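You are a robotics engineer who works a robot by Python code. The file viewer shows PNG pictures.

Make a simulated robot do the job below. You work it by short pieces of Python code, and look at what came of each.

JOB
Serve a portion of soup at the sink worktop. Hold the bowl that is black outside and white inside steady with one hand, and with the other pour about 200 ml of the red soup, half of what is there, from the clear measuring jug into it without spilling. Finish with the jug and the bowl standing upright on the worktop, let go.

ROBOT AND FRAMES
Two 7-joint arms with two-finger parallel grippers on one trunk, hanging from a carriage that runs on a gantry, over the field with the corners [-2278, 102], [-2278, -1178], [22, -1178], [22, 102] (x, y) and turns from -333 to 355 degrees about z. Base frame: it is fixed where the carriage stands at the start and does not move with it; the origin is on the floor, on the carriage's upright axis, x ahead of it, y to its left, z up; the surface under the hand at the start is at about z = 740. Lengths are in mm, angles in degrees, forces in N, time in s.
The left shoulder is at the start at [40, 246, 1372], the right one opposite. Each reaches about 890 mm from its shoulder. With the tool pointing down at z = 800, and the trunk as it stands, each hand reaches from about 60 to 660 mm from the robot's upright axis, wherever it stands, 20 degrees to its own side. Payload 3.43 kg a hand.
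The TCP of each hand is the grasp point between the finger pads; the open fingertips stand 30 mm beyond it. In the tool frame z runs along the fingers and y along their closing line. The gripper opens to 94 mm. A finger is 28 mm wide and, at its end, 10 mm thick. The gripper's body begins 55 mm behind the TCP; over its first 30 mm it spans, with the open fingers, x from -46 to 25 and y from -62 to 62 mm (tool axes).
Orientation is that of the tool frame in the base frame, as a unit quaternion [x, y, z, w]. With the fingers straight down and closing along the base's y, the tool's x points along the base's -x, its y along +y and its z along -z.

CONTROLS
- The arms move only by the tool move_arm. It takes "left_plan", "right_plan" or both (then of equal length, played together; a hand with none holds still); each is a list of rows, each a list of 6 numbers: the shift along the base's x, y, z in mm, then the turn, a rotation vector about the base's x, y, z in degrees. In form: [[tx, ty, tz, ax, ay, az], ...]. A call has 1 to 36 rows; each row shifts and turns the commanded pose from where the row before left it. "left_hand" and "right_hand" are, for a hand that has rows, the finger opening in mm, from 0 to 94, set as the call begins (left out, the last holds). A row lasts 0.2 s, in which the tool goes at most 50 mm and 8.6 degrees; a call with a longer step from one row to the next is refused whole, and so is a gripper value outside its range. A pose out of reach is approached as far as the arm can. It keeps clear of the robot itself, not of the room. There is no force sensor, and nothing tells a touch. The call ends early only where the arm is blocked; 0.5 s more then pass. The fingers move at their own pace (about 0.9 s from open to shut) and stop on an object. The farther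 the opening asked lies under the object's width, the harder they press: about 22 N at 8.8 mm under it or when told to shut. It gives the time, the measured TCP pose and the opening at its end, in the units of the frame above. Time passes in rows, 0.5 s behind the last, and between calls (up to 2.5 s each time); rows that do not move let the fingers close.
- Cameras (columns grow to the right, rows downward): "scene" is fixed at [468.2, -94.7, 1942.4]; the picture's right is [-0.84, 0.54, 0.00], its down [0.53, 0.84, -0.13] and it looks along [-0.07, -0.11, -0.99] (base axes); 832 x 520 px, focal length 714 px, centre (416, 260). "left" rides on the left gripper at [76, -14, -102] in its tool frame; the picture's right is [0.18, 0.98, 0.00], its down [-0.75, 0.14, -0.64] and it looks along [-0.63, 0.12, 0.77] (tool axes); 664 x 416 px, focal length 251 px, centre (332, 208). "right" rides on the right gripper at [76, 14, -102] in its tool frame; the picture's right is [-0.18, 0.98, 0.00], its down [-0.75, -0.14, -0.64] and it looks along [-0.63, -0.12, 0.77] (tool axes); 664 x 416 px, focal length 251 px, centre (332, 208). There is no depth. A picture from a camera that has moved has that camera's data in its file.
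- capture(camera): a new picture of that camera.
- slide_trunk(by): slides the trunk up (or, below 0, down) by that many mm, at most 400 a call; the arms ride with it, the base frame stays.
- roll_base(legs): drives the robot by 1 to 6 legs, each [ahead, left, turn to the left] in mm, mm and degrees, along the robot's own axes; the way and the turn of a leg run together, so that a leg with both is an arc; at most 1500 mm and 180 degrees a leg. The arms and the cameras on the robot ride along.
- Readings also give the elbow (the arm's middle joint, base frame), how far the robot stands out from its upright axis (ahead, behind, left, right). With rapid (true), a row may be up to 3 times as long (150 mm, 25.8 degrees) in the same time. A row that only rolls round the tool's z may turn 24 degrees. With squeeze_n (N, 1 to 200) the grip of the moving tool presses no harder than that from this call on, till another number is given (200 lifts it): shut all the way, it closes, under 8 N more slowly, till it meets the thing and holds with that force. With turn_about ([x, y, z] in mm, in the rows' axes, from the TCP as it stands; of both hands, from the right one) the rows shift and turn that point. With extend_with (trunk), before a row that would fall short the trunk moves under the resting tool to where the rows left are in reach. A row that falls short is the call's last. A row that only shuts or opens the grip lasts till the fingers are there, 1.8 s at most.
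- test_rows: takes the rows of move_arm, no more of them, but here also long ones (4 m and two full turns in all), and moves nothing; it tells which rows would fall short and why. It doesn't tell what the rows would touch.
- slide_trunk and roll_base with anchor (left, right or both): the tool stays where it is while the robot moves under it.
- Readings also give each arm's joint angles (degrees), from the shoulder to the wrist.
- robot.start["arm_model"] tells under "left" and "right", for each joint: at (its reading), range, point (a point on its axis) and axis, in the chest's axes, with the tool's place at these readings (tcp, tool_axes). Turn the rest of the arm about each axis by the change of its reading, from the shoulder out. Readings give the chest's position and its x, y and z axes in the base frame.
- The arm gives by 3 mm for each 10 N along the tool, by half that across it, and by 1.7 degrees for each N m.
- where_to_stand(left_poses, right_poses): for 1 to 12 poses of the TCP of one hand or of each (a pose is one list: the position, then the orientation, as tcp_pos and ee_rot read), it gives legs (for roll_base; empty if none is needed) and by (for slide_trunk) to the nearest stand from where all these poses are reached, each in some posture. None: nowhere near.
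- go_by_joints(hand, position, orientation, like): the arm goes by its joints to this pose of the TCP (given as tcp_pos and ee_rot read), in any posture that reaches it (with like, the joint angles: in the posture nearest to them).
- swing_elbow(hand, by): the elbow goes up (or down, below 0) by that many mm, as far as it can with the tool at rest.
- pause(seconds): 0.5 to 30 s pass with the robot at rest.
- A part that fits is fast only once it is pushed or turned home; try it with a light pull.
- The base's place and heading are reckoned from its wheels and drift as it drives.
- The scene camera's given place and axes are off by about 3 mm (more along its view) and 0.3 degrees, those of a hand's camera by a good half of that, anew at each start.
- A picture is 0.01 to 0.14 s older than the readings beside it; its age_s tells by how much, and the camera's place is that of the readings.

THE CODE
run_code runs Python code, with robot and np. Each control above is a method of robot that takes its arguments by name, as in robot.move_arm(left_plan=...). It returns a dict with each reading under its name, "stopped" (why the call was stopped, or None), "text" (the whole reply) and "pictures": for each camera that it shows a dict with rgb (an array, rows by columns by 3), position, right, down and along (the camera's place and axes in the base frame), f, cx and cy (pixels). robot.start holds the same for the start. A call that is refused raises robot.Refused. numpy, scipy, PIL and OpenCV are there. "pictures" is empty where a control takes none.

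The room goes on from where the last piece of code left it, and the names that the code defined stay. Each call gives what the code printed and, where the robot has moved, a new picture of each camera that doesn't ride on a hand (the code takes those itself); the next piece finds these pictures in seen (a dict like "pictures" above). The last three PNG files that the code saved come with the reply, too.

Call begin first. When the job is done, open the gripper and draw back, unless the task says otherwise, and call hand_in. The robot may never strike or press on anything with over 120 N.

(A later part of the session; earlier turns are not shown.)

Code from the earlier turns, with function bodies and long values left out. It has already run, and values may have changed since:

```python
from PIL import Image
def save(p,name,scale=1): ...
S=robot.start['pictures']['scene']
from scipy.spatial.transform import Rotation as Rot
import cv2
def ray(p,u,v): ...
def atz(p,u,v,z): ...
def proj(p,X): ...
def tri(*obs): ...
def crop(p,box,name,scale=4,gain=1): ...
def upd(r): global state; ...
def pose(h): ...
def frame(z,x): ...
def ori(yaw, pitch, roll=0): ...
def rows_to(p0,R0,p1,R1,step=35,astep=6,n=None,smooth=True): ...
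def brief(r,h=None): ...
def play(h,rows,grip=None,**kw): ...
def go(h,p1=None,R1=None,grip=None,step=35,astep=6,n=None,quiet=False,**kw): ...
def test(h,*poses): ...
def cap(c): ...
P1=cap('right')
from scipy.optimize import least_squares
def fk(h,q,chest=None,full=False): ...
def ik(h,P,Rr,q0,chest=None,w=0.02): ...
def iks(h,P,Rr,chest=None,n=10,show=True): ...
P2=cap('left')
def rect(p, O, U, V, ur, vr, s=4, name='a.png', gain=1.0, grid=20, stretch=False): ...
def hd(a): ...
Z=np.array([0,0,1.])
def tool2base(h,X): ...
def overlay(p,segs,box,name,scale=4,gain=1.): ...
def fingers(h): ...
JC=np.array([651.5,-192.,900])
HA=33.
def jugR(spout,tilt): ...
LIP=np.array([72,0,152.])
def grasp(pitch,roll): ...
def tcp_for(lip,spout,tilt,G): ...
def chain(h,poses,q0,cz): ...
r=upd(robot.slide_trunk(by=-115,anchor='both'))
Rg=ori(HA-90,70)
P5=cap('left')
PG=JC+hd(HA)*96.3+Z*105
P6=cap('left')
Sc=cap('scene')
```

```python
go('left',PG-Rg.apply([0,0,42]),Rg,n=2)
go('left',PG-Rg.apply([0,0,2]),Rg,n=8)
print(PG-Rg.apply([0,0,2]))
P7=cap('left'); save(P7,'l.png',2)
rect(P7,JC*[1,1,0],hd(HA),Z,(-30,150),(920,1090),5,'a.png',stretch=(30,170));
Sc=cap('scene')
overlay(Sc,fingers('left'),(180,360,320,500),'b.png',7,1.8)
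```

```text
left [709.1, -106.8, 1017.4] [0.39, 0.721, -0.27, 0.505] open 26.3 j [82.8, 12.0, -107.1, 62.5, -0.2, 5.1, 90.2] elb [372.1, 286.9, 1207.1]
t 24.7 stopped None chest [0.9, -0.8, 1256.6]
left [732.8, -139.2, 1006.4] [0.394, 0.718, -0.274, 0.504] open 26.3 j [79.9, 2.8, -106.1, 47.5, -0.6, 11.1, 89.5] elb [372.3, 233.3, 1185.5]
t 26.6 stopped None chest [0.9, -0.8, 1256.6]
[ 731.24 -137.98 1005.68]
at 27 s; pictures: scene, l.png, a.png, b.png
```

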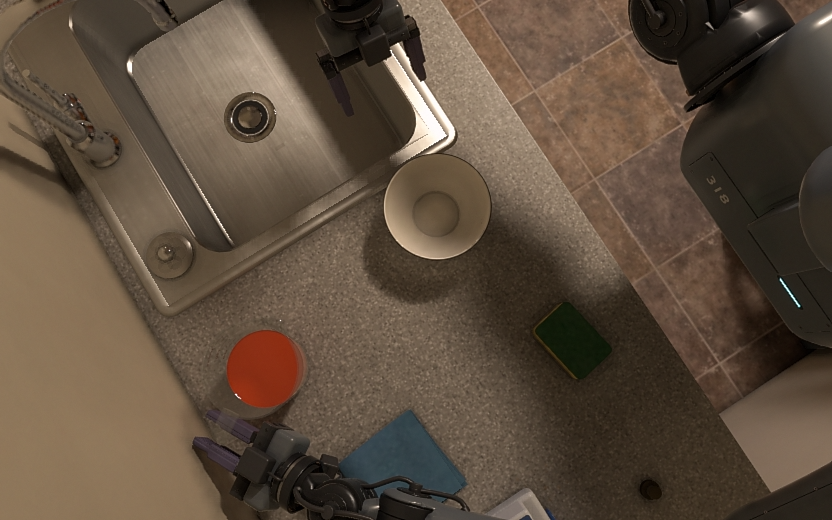

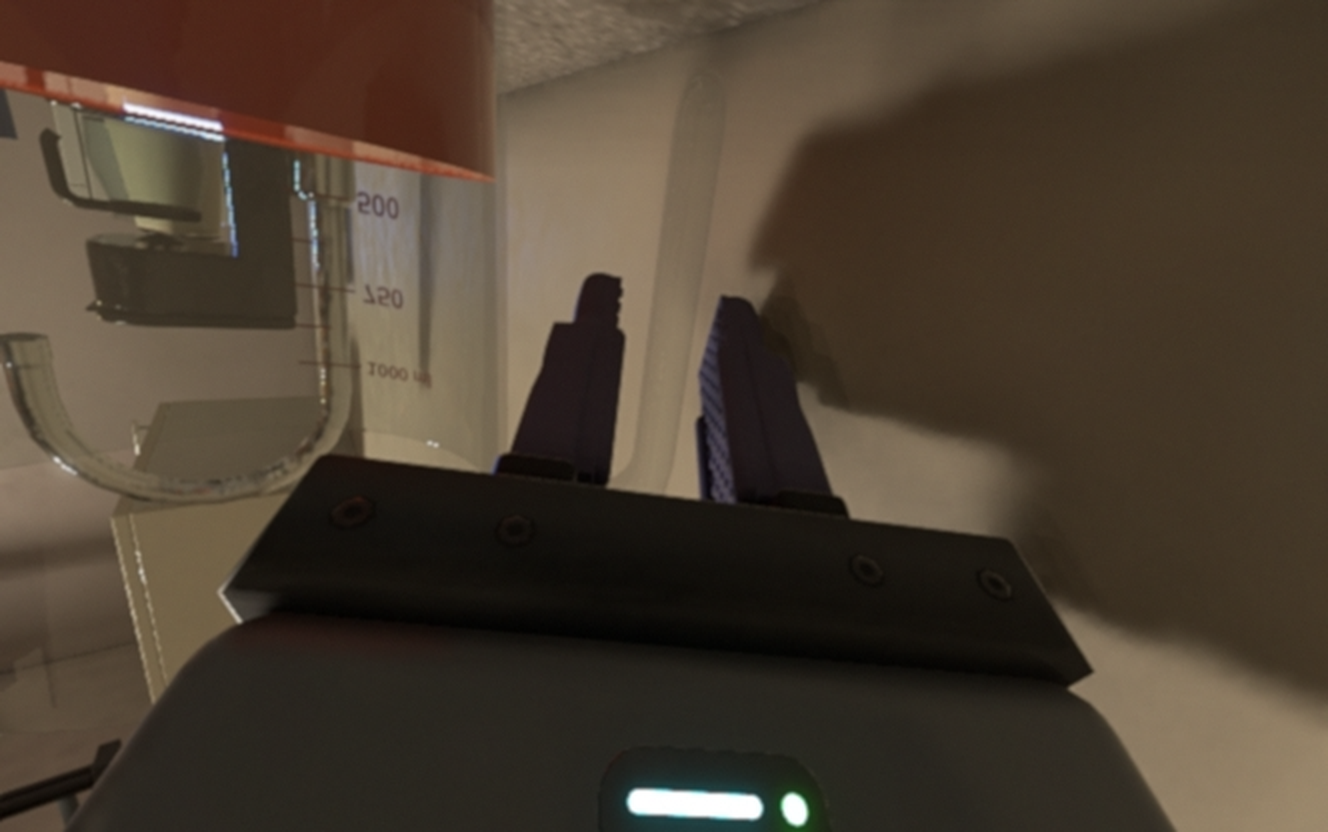

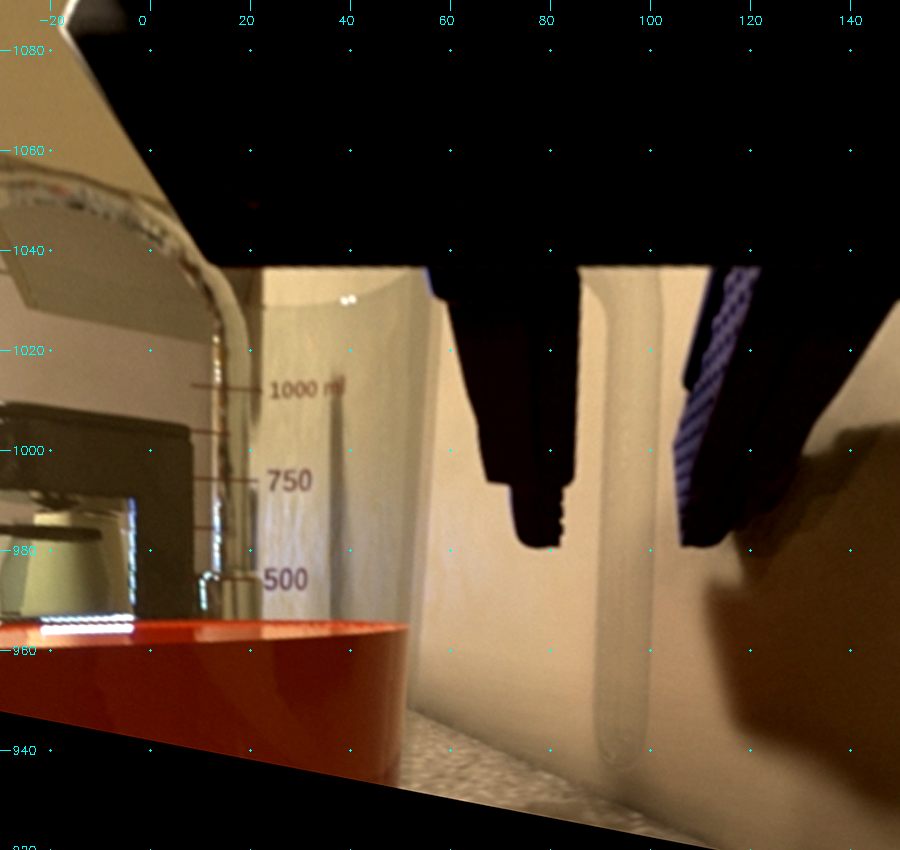

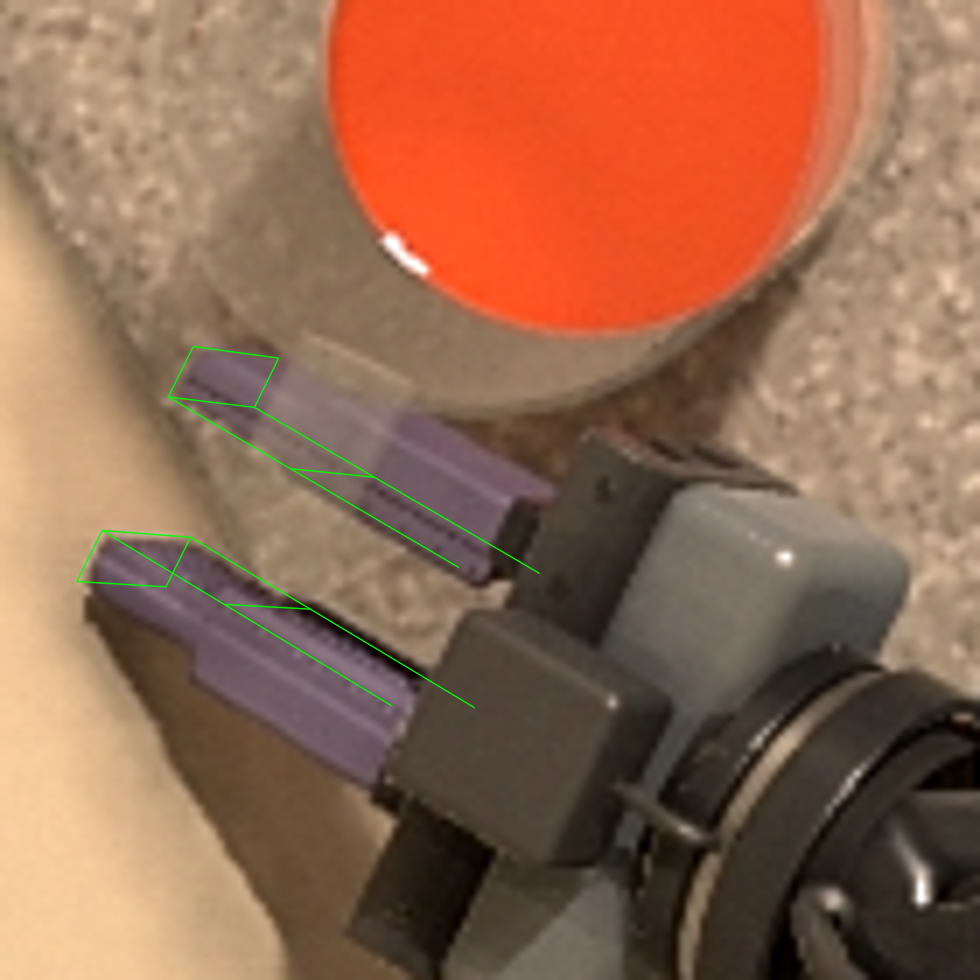

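```python
ax=hd(HA+180+90)  # tilt axis: positive tips the jug toward its spout
r=play('left',[list(np.r_[0,0,0,ax*-1.0])]*2)
r=play('left',[[0]*6]*6,grip=0);brief(r,'left')
P8=cap('left'); save(P8,'l.png',2)
GP0,GR0=pose('left')
```

```text
left [732.9, -139.1, 1006.0] [0.385, 0.723, -0.288, 0.496] open 14.1 j [79.5, 2.7, -105.2, 46.7, -1.3, 12.3, 90.6] elb [373.2, 232.5, 1188.3]
t 29.1 stopped None chest [0.9, -0.8, 1256.6]
at 29 s; pictures: scene, l.png
```

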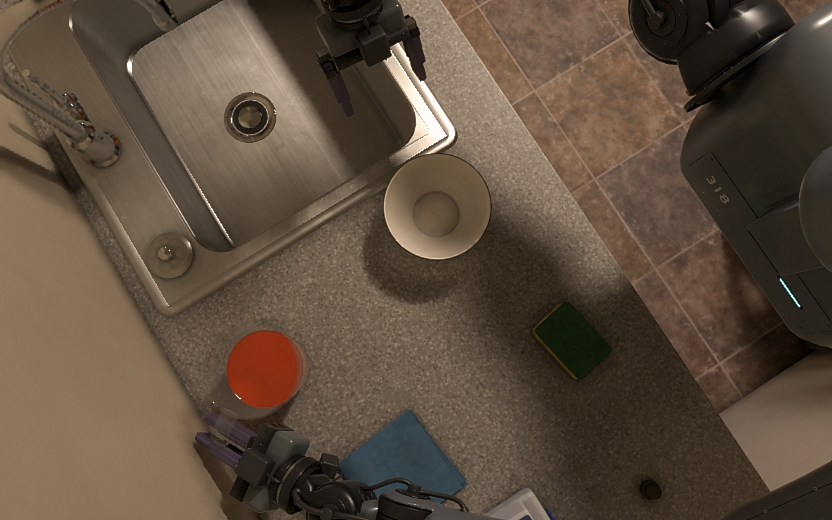

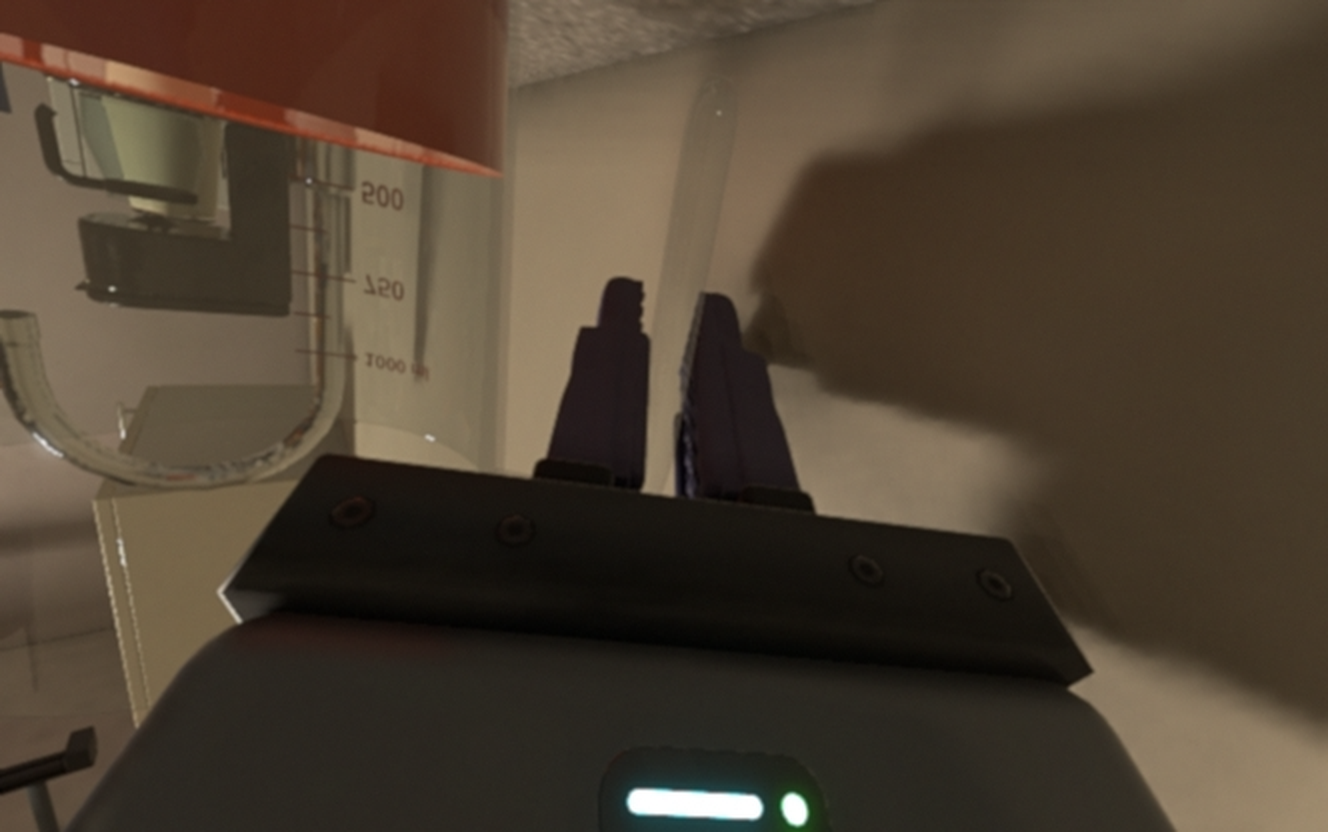

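```python
r=play('left',[[-0.3,0,1.5,0,0,0]]*8);brief(r,'left')
P9=cap('left'); save(P9,'l.png',2)
r=upd(robot.pause(seconds=2));brief(r,'left')
P10=cap('left')
a=np.dstack([P8['rgb'].mean(2),P10['rgb'].mean(2),P10['rgb'].mean(2)])
Image.fromarray(np.clip(a*1.6,0,255).astype(np.uint8)).crop((0,0,450,260)).resize((1350,780),Image.BICUBIC).save('a.png')
```

```text
left [727.4, -139.0, 1018.3] [0.384, 0.723, -0.286, 0.498] open 14.6 j [81.2, 3.8, -106.4, 49.7, -0.8, 10.9, 92.3] elb [375.5, 238.2, 1201.1]
t 31.2 stopped None chest [-0.8, -0.3, 1258.3]
left [727.5, -138.8, 1018.0] [0.383, 0.724, -0.286, 0.497] open 14.6 j [81.2, 3.8, -106.3, 49.6, -0.9, 11.0, 92.4] elb [375.5, 238.2, 1201.1]
t 33.2 stopped None chest [-0.8, -0.4, 1258.3]
at 33 s; pictures: scene, l.png, a.png
```

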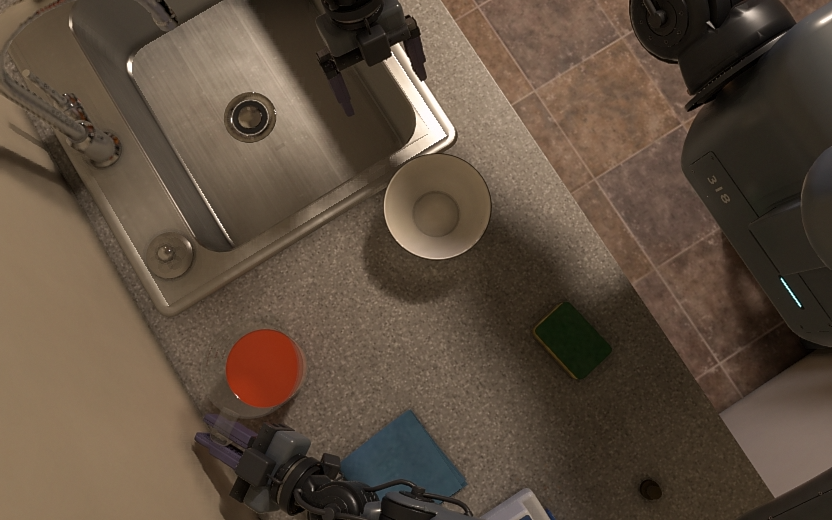

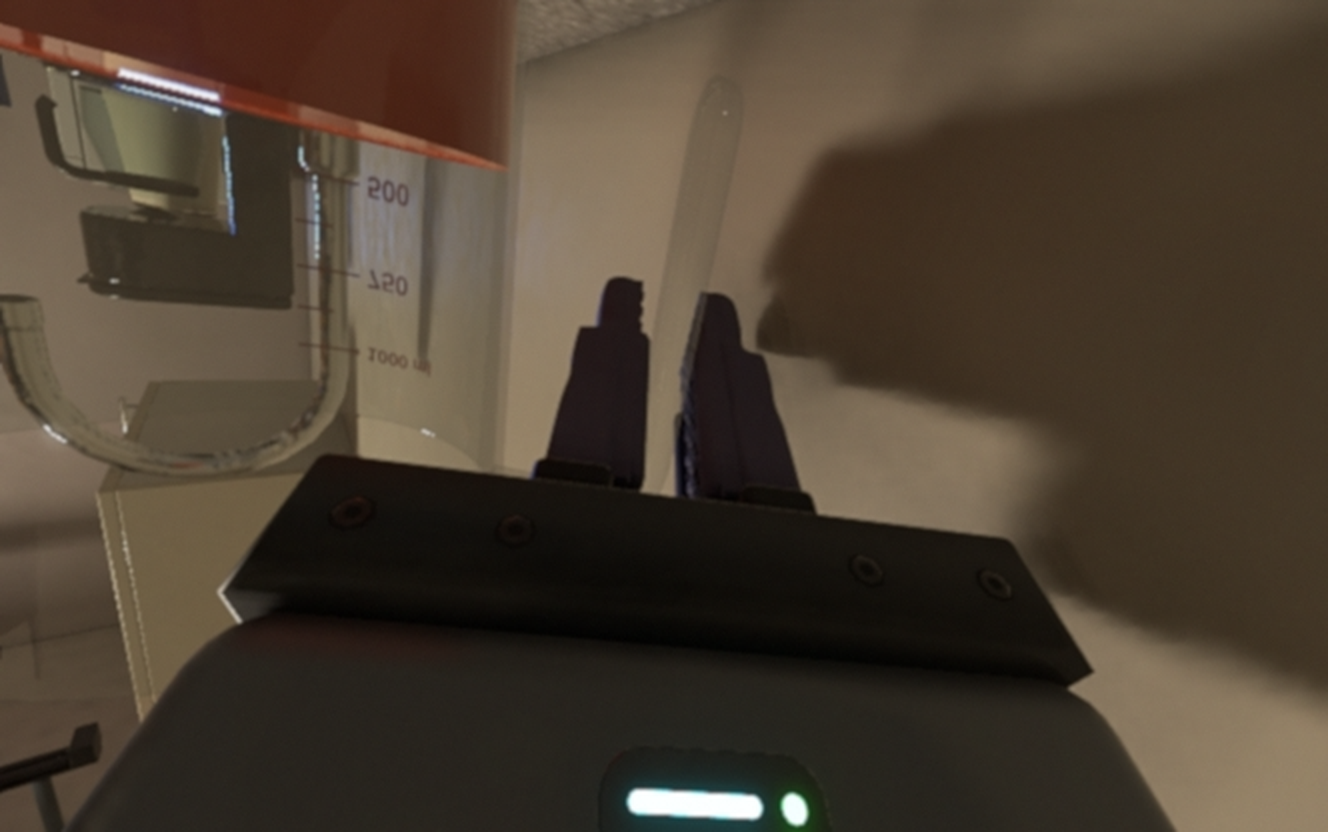

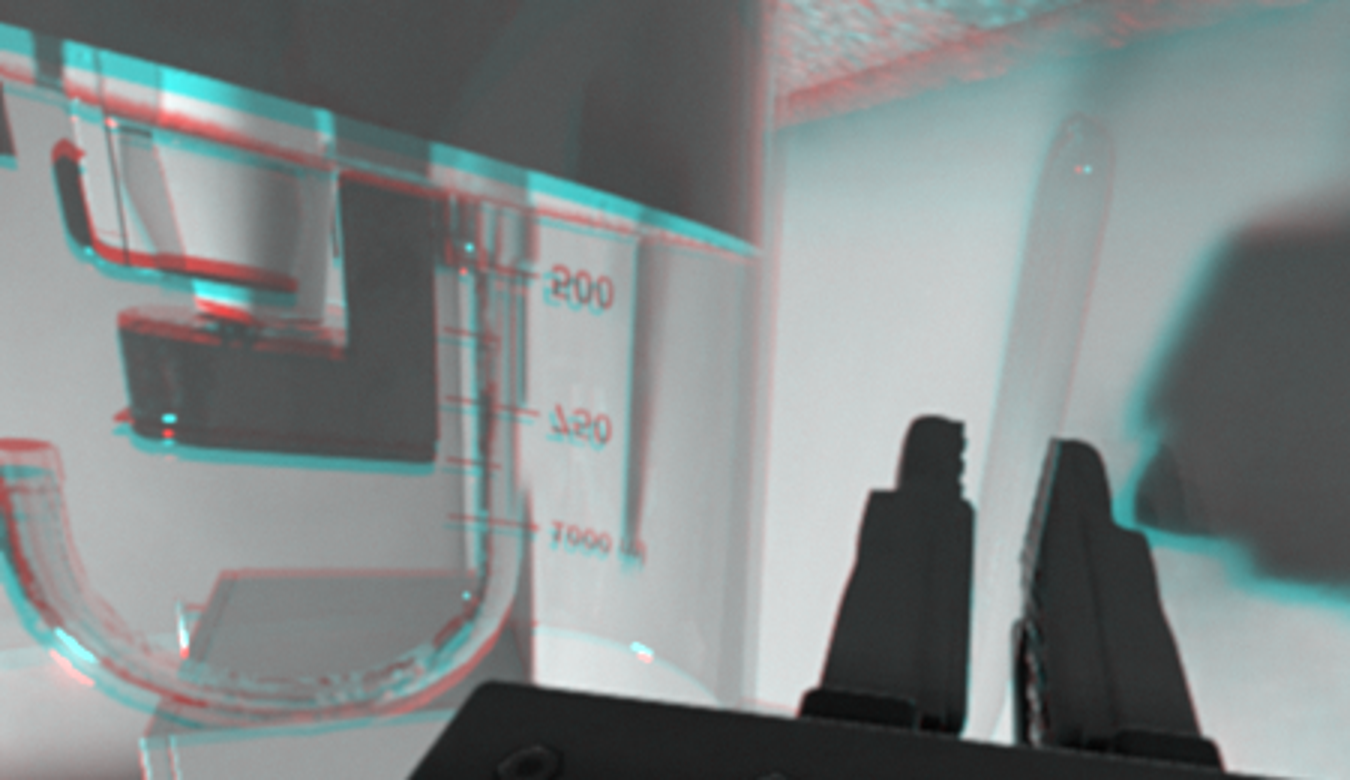

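```python
JC0=np.array([652.,-191.,901.])
Rj0=jugR(HA+180,1.1)
G=(jugR(HA+180,0).inv().apply(GP0-JC0), Rj0.inv()*GR0)
def jug_now():
    p,Rr=pose('left'); Rj=Rr*G[1].inv(); return p-Rj.apply(G[0]),Rj
def jug_tcp(c,spout,tilt):
    Rj=jugR(spout,tilt); return np.array(c,float)+Rj.apply(G[0]),Rj*G[1]
def jinfo():
    c,Rj=jug_now(); print('jug',c.round(1),'yaw,tilt,side',Rj.as_euler('ZYX',degrees=True).round(1),'lip',(c+Rj.apply(LIP)).round(1))
jinfo()
go('left',*jug_tcp([640,-190,945],-147,0),n=8)
go('left',*jug_tcp([540,-185,945],-143,0),n=16)
jinfo()
go('right',[400,-340,1060],ori(55,45))
Q1=cap('right'); save(Q1,'r.png',2)
P11=cap('left')
a=np.dstack([P10['rgb'].mean(2),P11['rgb'].mean(2),P11['rgb'].mean(2)])
Image.fromarray(np.clip(a*1.6,0,255).astype(np.uint8)).crop((0,0,450,260)).resize((1350,780),Image.BICUBIC).save('a.png')
```

```text
jug [ 648.7 -190.   911.1] yaw,tilt,side [-146.6    1.2   -0. ] lip [ 586.  -231.3 1061.6]
left [722.0, -139.0, 1050.4] [0.38, 0.725, -0.292, 0.495] open 15.7 j [84.2, 6.6, -104.4, 55.5, -3.9, 8.9, 93.5] elb [377.9, 254.3, 1217.0]
t 35.2 stopped None chest [-0.8, -0.3, 1258.3]
left [617.6, -124.8, 1048.4] [0.355, 0.739, -0.282, 0.499] open 15.8 j [85.8, 19.7, -105.6, 88.3, -2.7, -13.9, 95.3] elb [365.9, 329.3, 1227.4]
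t 39.0 stopped None chest [-0.7, 0.3, 1259.6]
jug [ 539.3 -182.1  944.2] yaw,tilt,side [-143.4   -0.5   -0.1] lip [ 482.8 -224.5 1096.9]
right [401.1, -340.6, 1060.1] [-0.426, 0.82, 0.175, 0.34] open 94.3 j [34.4, 104.7, -45.1, 129.0, -32.0, 19.7, 74.0] elb [21.6, -575.8, 1324.3]
t 41.3 stopped None chest [-0.7, 0.3, 1259.6]
at 41 s; pictures: scene, r.png, a.png
```

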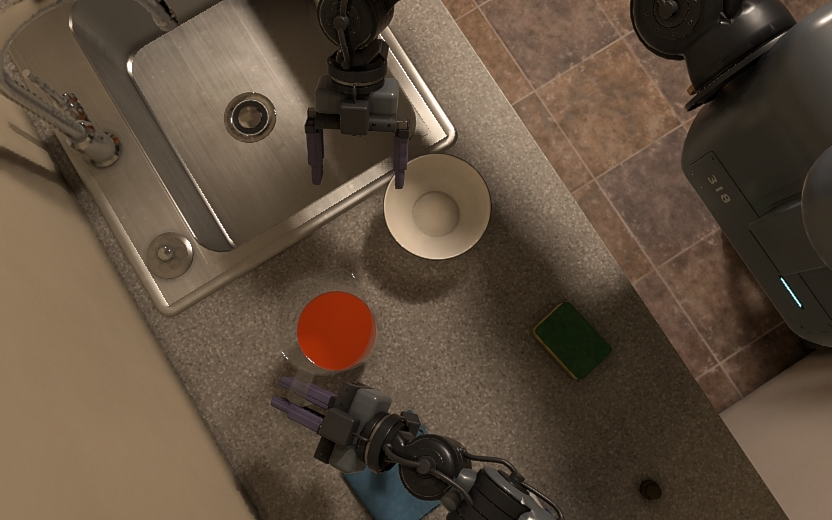

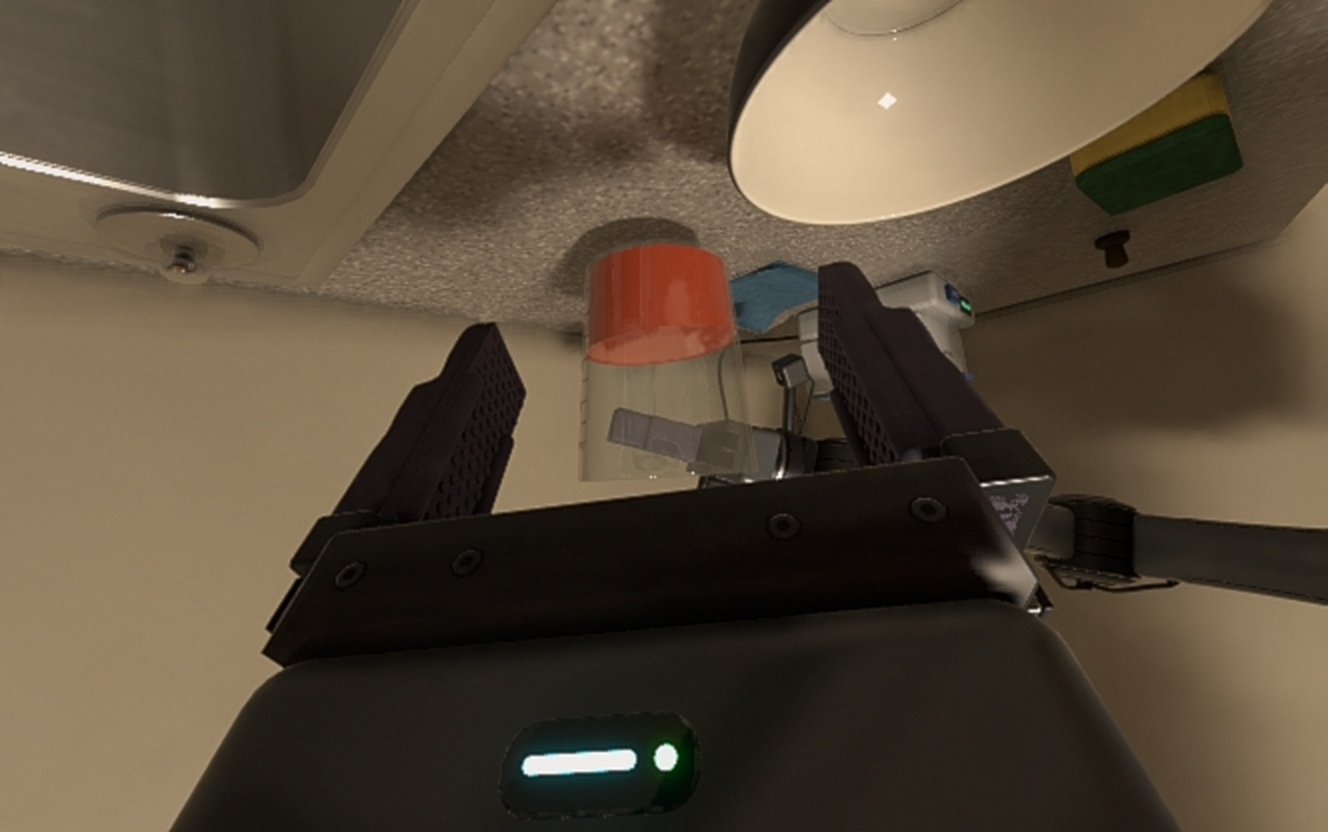

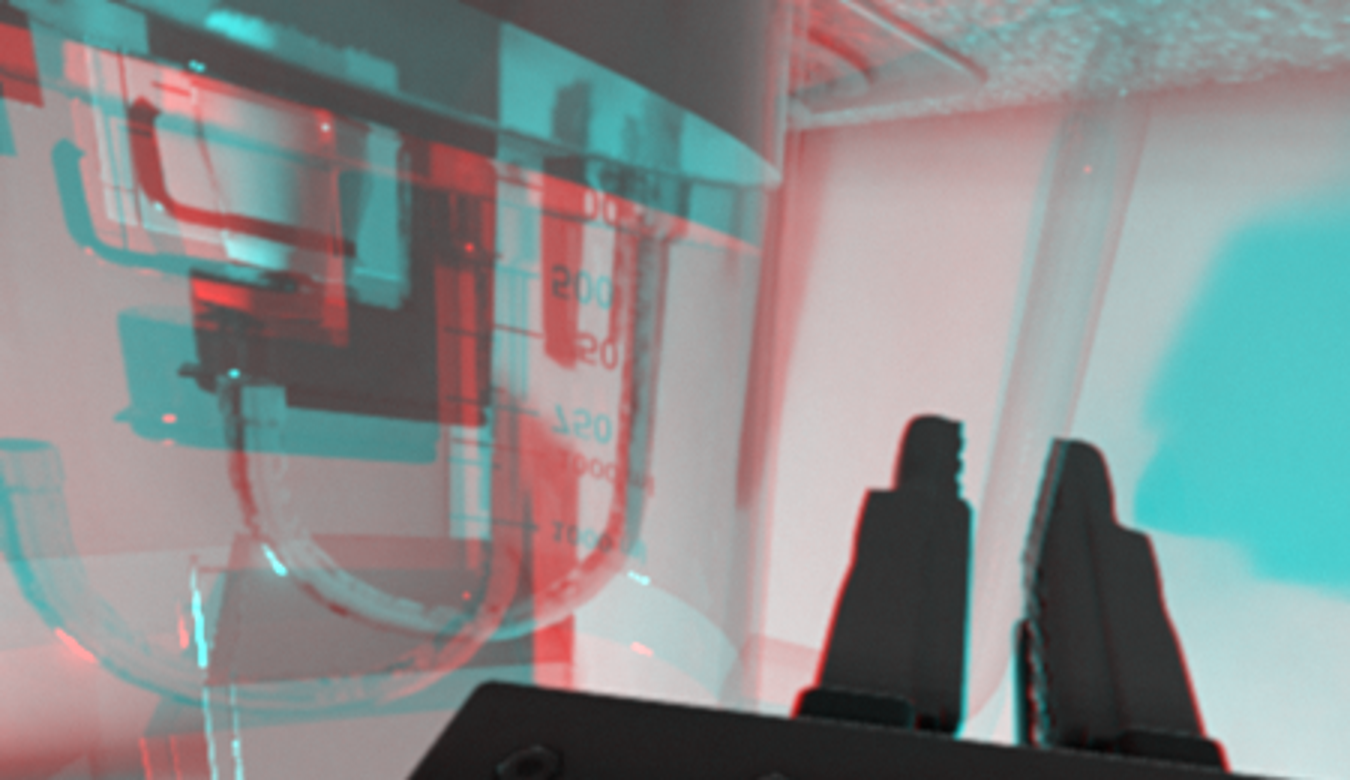

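```python
r=upd(robot.pause(seconds=3));brief(r,'left')
P12=cap('left'); Q2=cap('right'); Sc=cap('scene')
th=np.radians(np.arange(0,361,10))
def circ(r,z): return np.c_[r*np.cos(th),r*np.sin(th),np.full_like(th,z)]
def jugwire():
    w=[circ(50,0),circ(59.5,152),np.array([[59.5*np.cos(.5),59.5*np.sin(.5),152],LIP,[59.5*np.cos(.5),-59.5*np.sin(.5),152]])]
    w.append(np.array([[-93,0,36],[-96.3,0,124],[-94,0,135],[-88,0,141.5],[-78,0,144],[-58,0,144]]))
    w.append(np.array([[0,0,0],[0,0,152]]))
    return w
def jw(c=None,Rj=None):
    if c is None:c,Rj=jug_now()
    return [c+Rj.apply(s) for s in jugwire()]
overlay(Q2,jw(),(270,100,430,260),'a.png',6,1.5)
overlay(Sc,jw(),(250,250,410,430),'b.png',6,1.6)
a=np.dstack([P11['rgb'].mean(2),P12['rgb'].mean(2),P12['rgb'].mean(2)])
Image.fromarray(np.clip(a*1.6,0,255).astype(np.uint8)).crop((0,0,450,260)).resize((1350,780),Image.BICUBIC).save('c.png')
```

```text
left [617.5, -125.0, 1048.4] [0.355, 0.739, -0.282, 0.499] open 15.7 j [85.8, 19.7, -105.6, 88.3, -2.7, -13.8, 95.3] elb [365.9, 329.3, 1227.4]
t 44.3 stopped None chest [-0.7, 0.3, 1259.6]
at 44 s; pictures: scene, a.png, b.png, c.png
```

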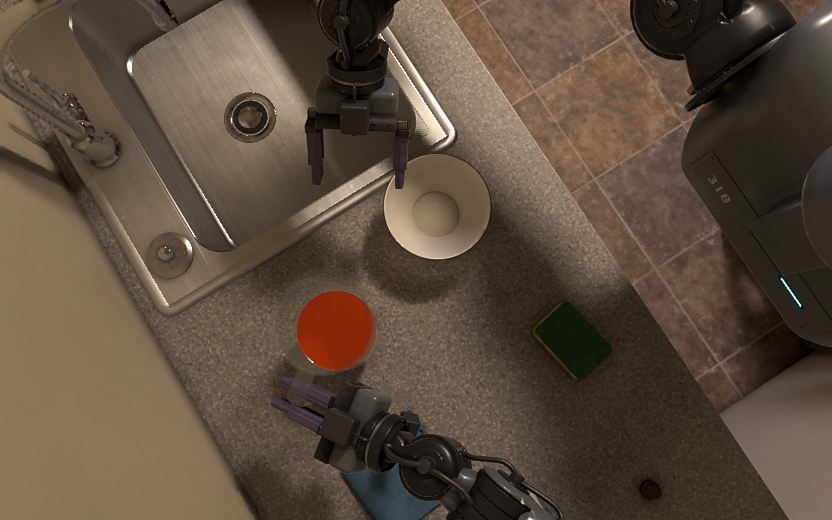

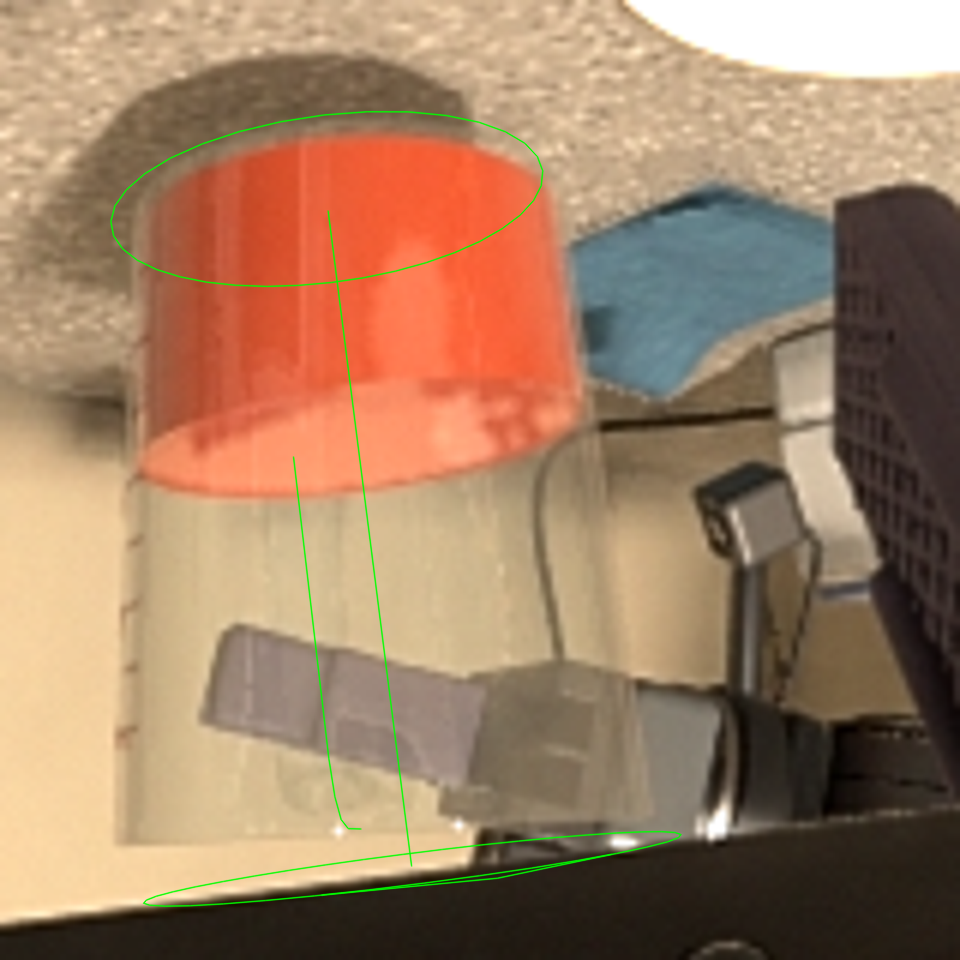

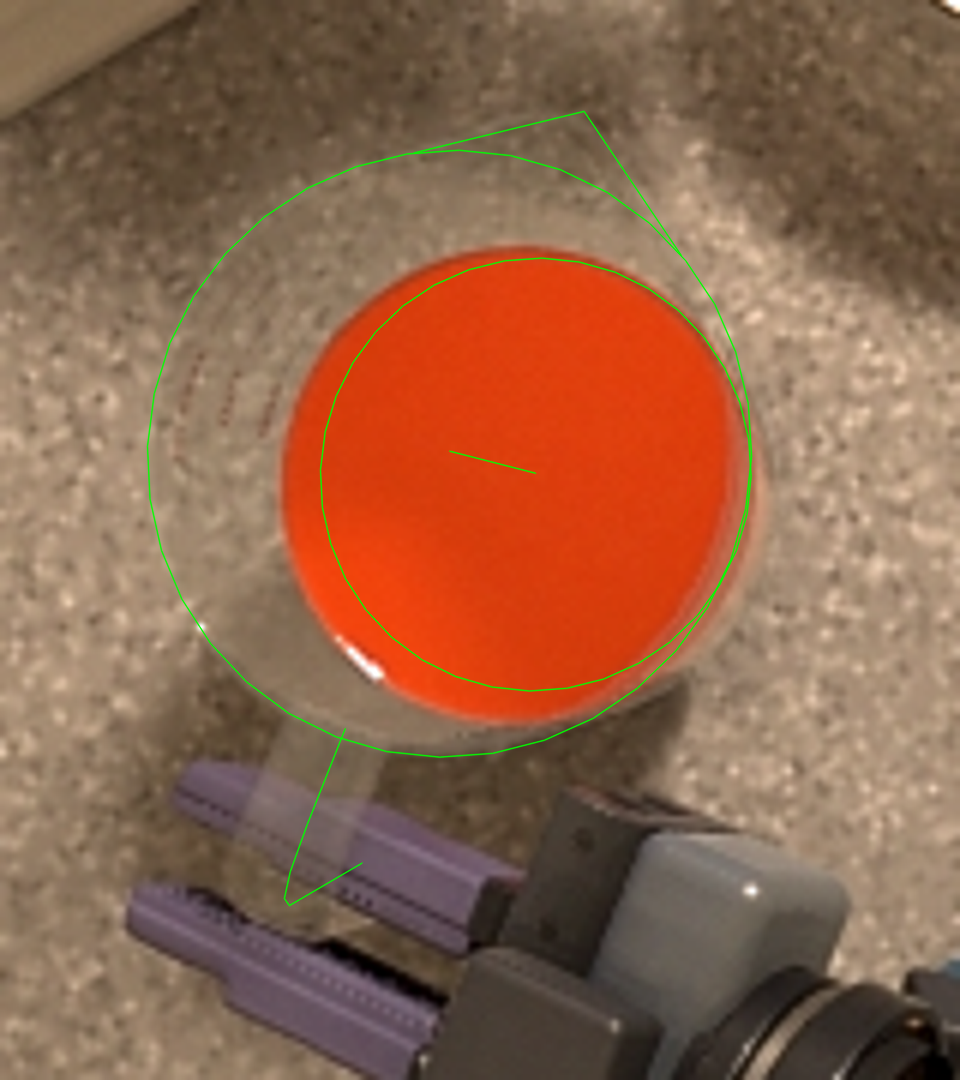

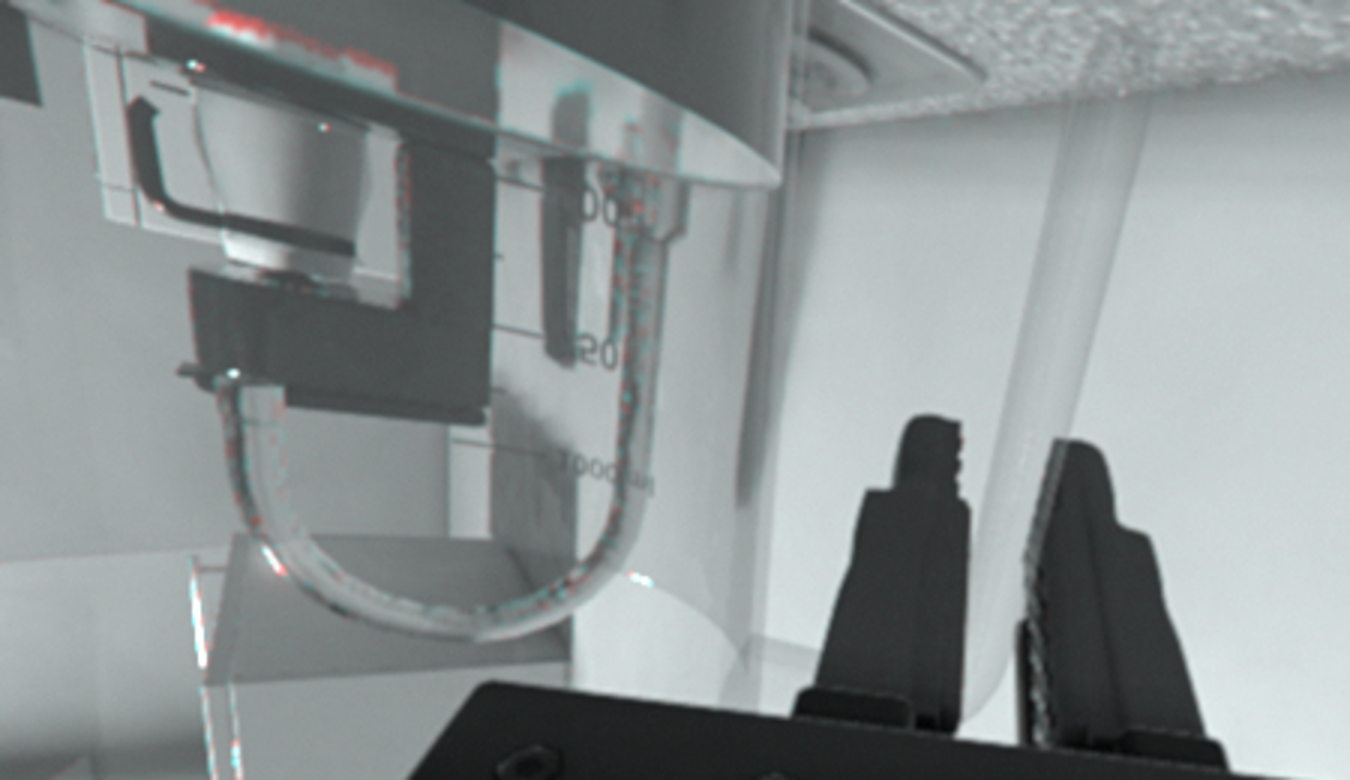

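```python
def redness(p):
    a=p['rgb'].astype(float); a=cv2.GaussianBlur(a,(0,0),0.6)
    return (a[...,0]-a[...,1])/(a[...,0]+a[...,1]+20)
def red_contour(p,near,thr=0.23,s=4):
    rd=cv2.resize(redness(p),None,fx=s,fy=s,interpolation=cv2.INTER_CUBIC)
    cs,_=cv2.findContours((rd>thr).astype(np.uint8),cv2.RETR_EXTERNAL,cv2.CHAIN_APPROX_NONE)
    uv=proj(p,near)*s
    cs=[c for c in cs if len(c)>60*s//2]
    c=max(cs,key=lambda c:cv2.pointPolygonTest(c,(float(uv[0]),float(uv[1])),True))
    c=(c[:,0,:]+0.5)/s
    H,W=p['rgb'].shape[:2]
    c=c[(c[:,0]>2)&(c[:,1]>2)&(c[:,0]<W-2)&(c[:,1]<H-2)]
    return c[::max(1,len(c)//120)]
th2=np.radians(np.arange(0,360,5))
def liquid_pts(c,Rj,r0,k,z0,level,H=152):
    B=c+Rj.apply(np.c_[r0*np.cos(th2),r0*np.sin(th2),np.full_like(th2,z0)])
    r1=r0+k*(H-z0); T=c+Rj.apply(np.c_[r1*np.cos(th2),r1*np.sin(th2),np.full_like(th2,H)])
    t=(level-B[:,2])/(T[:,2]-B[:,2]); ok=t>=0
    return np.r_[B[ok],(B+np.clip(t,0,1)[:,None]*(T-B))[ok]]
from scipy.spatial import ConvexHull
def hull_dist(uv,pts):
    e=ConvexHull(uv).equations
    return (pts@e[:,:2].T+e[:,2]).max(1)
obs=[(p,red_contour(p,[652,-191,945])) for p in (S,P1,P2)]
def res(x):
    out=[]
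    for i,(p,c) in enumerate(obs):
        cc=np.array([x[4+2*i],x[5+2*i],901.])
        out.append(hull_dist(proj(p,liquid_pts(cc,Rot.identity(),x[0],x[1],x[2],x[3])),c))
    out.append((x[4:].reshape(3,2)-x[4:].reshape(3,2).mean(0)).ravel()*0.7)
    return np.concatenate(out)
s=least_squares(res,[48,0.06,4,961]+[652,-191]*3,loss='soft_l1',f_scale=0.5,x_scale=[1,.01,1,1]+[1]*6)
print(s.x, np.median(np.abs(s.fun)))
r0,k,z0,lv=s.x[:4]; h=lv-901-z0; r1=r0+k*h
print('V',np.pi*h*(r0*r0+r0*r1+r1*r1)/3000,k)
ims=[]
for i,(p,c) in enumerate(obs):
    cc=np.array([s.x[4+2*i],s.x[5+2*i],901.]);lp=liquid_pts(cc,Rot.identity(),*s.x[:4])
    u=c.mean(0).astype(int)
    overlay(p,[lp[:72],lp[72:]],(u[0]-70,u[1]-70,u[0]+70,u[1]+70),'abc'[i]+'.png',5,1.3)
# tick marks
for n,o in dict(m1000=[(P2,546/2,414/2),(P5,442/2,264/2),(P6,404/2,306/2),(P7,361/2,367/2)],m750=[(P2,552/2,371/2),(P5,443/2,205/2),(P6,403/2,239/2),(P7,354/2,291/2)]).items(): print(n,tri(*o))
```

```text
[  42.9     0.14   14.2   966.5   652.13 -189.14  652.02 -189.59  643.29
 -180.82] 0.9527156860633781
V 350.05522112883295 0.1428098036882579
m1000 (array([ 676.8, -239.6, 1030.4]), [0.9, 0.4, 0.2, 0.6])
m750 (array([ 675.8, -238.5, 1003.5]), [1.3, 0.7, 0.2, 0.5])
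at 44 s; pictures: a.png, b.png, c.png
```

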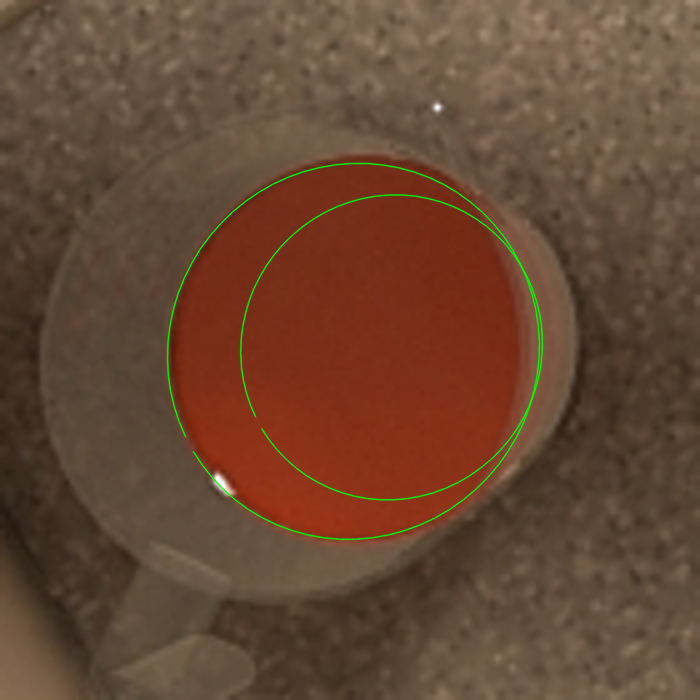

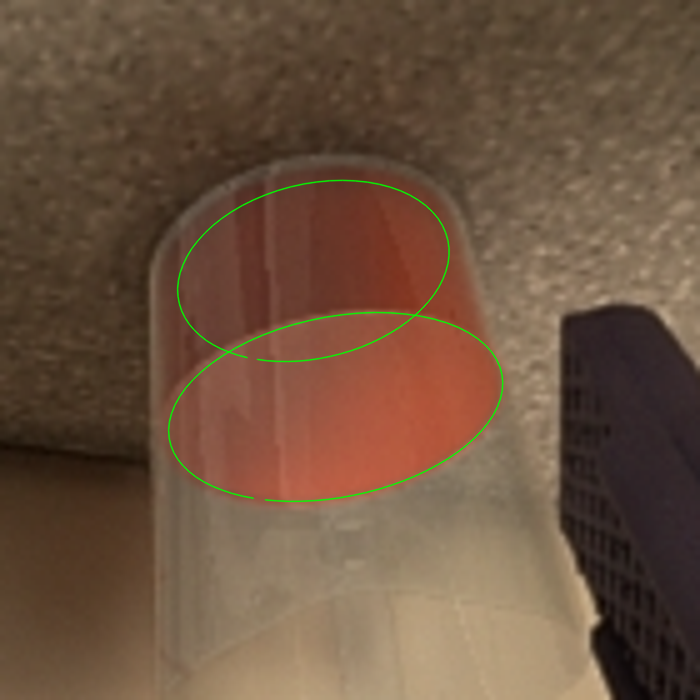

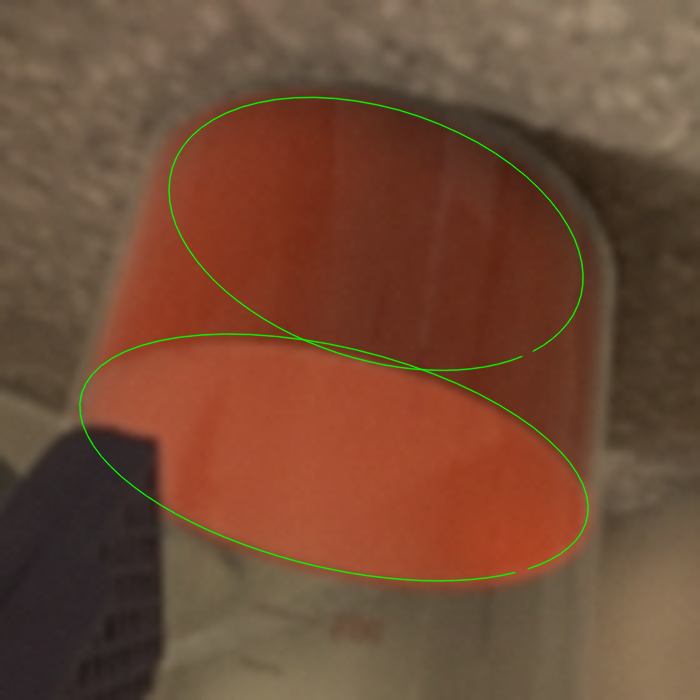

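```python
print(tri((P5,445/2,135/2),(P6,400/2,162/2),(P7,350/2,197/2)))
for p,uvs in((S,[(266,368),(300,362),(220,370),(330,350)]),(P1,[(340,125),(365,120),(365,155),(360,190),(310,120)]),(P2,[(290,80),(325,100),(290,135),(310,180),(360,80)]),(Q2,[(330,140),(305,150),(330,173),(330,200),(280,130)])):
    print([round(redness(p)[v,u],2) for u,v in uvs])
obs=[(p,red_contour(p,[652,-191,945],thr=t)) for p,t in ((S,.2),(P1,.125),(P2,.15))]
def res(x):
    out=[]
    for i,(p,c) in enumerate(obs):
        cc=np.array([x[4+2*i],x[5+2*i],901.])
        out.append(hull_dist(proj(p,liquid_pts(cc,Rot.identity(),x[0],x[1],x[2],x[3])),c))
    out.append((x[4:].reshape(3,2)-x[4:].reshape(3,2).mean(0)).ravel()*2)
    out.append([(x[0]+x[1]*(116-x[2])-54.4)*10])
    return np.concatenate(out)
s=least_squares(res,[48,0.06,4,961]+[652,-191]*3,loss='cauchy',f_scale=0.7,x_scale=[1,.01,1,1]+[1]*6)
print(s.x, np.median(np.abs(s.fun)))
r0,k,z0,lv=s.x[:4]
def Vup(z):
    h=z-901-z0; r1=r0+k*h; return np.pi*h*(r0*r0+r0*r1+r1*r1)/3000
print('V',Vup(lv),k,Vup(1003.5),Vup(1030.4))
for i,(p,c) in enumerate(obs):
    cc=np.array([s.x[4+2*i],s.x[5+2*i],901.]);lp=liquid_pts(cc,Rot.identity(),*s.x[:4])
    u=c.mean(0).astype(int)
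    overlay(p,[lp[:72],lp[72:]],(u[0]-70,u[1]-70,u[0]+70,u[1]+70),'abc'[i]+'.png',5,1.3)
```

```text
(array([ 675.1, -235.5,  975.2]), [0.5, 0.9, 0.4])
[np.float64(0.39), np.float64(0.17), np.float64(0.1), np.float64(0.1)]
[np.float64(0.2), np.float64(0.28), np.float64(0.29), np.float64(0.07), np.float64(0.11)]
[np.float64(0.31), np.float64(0.3), np.float64(0.33), np.float64(0.07), np.float64(0.1)]
[np.float64(0.4), np.float64(0.36), np.float64(0.24), np.float64(0.06), np.float64(0.08)]
[  47.96    0.08   10.38  965.5   650.79 -188.39  655.52 -188.42  647.45
 -187.91] 0.18212016201499637
V 425.5529382556257 0.07604978894116557 767.5910790802359 1032.5219530499476
at 44 s; pictures: a.png, b.png, c.png
```

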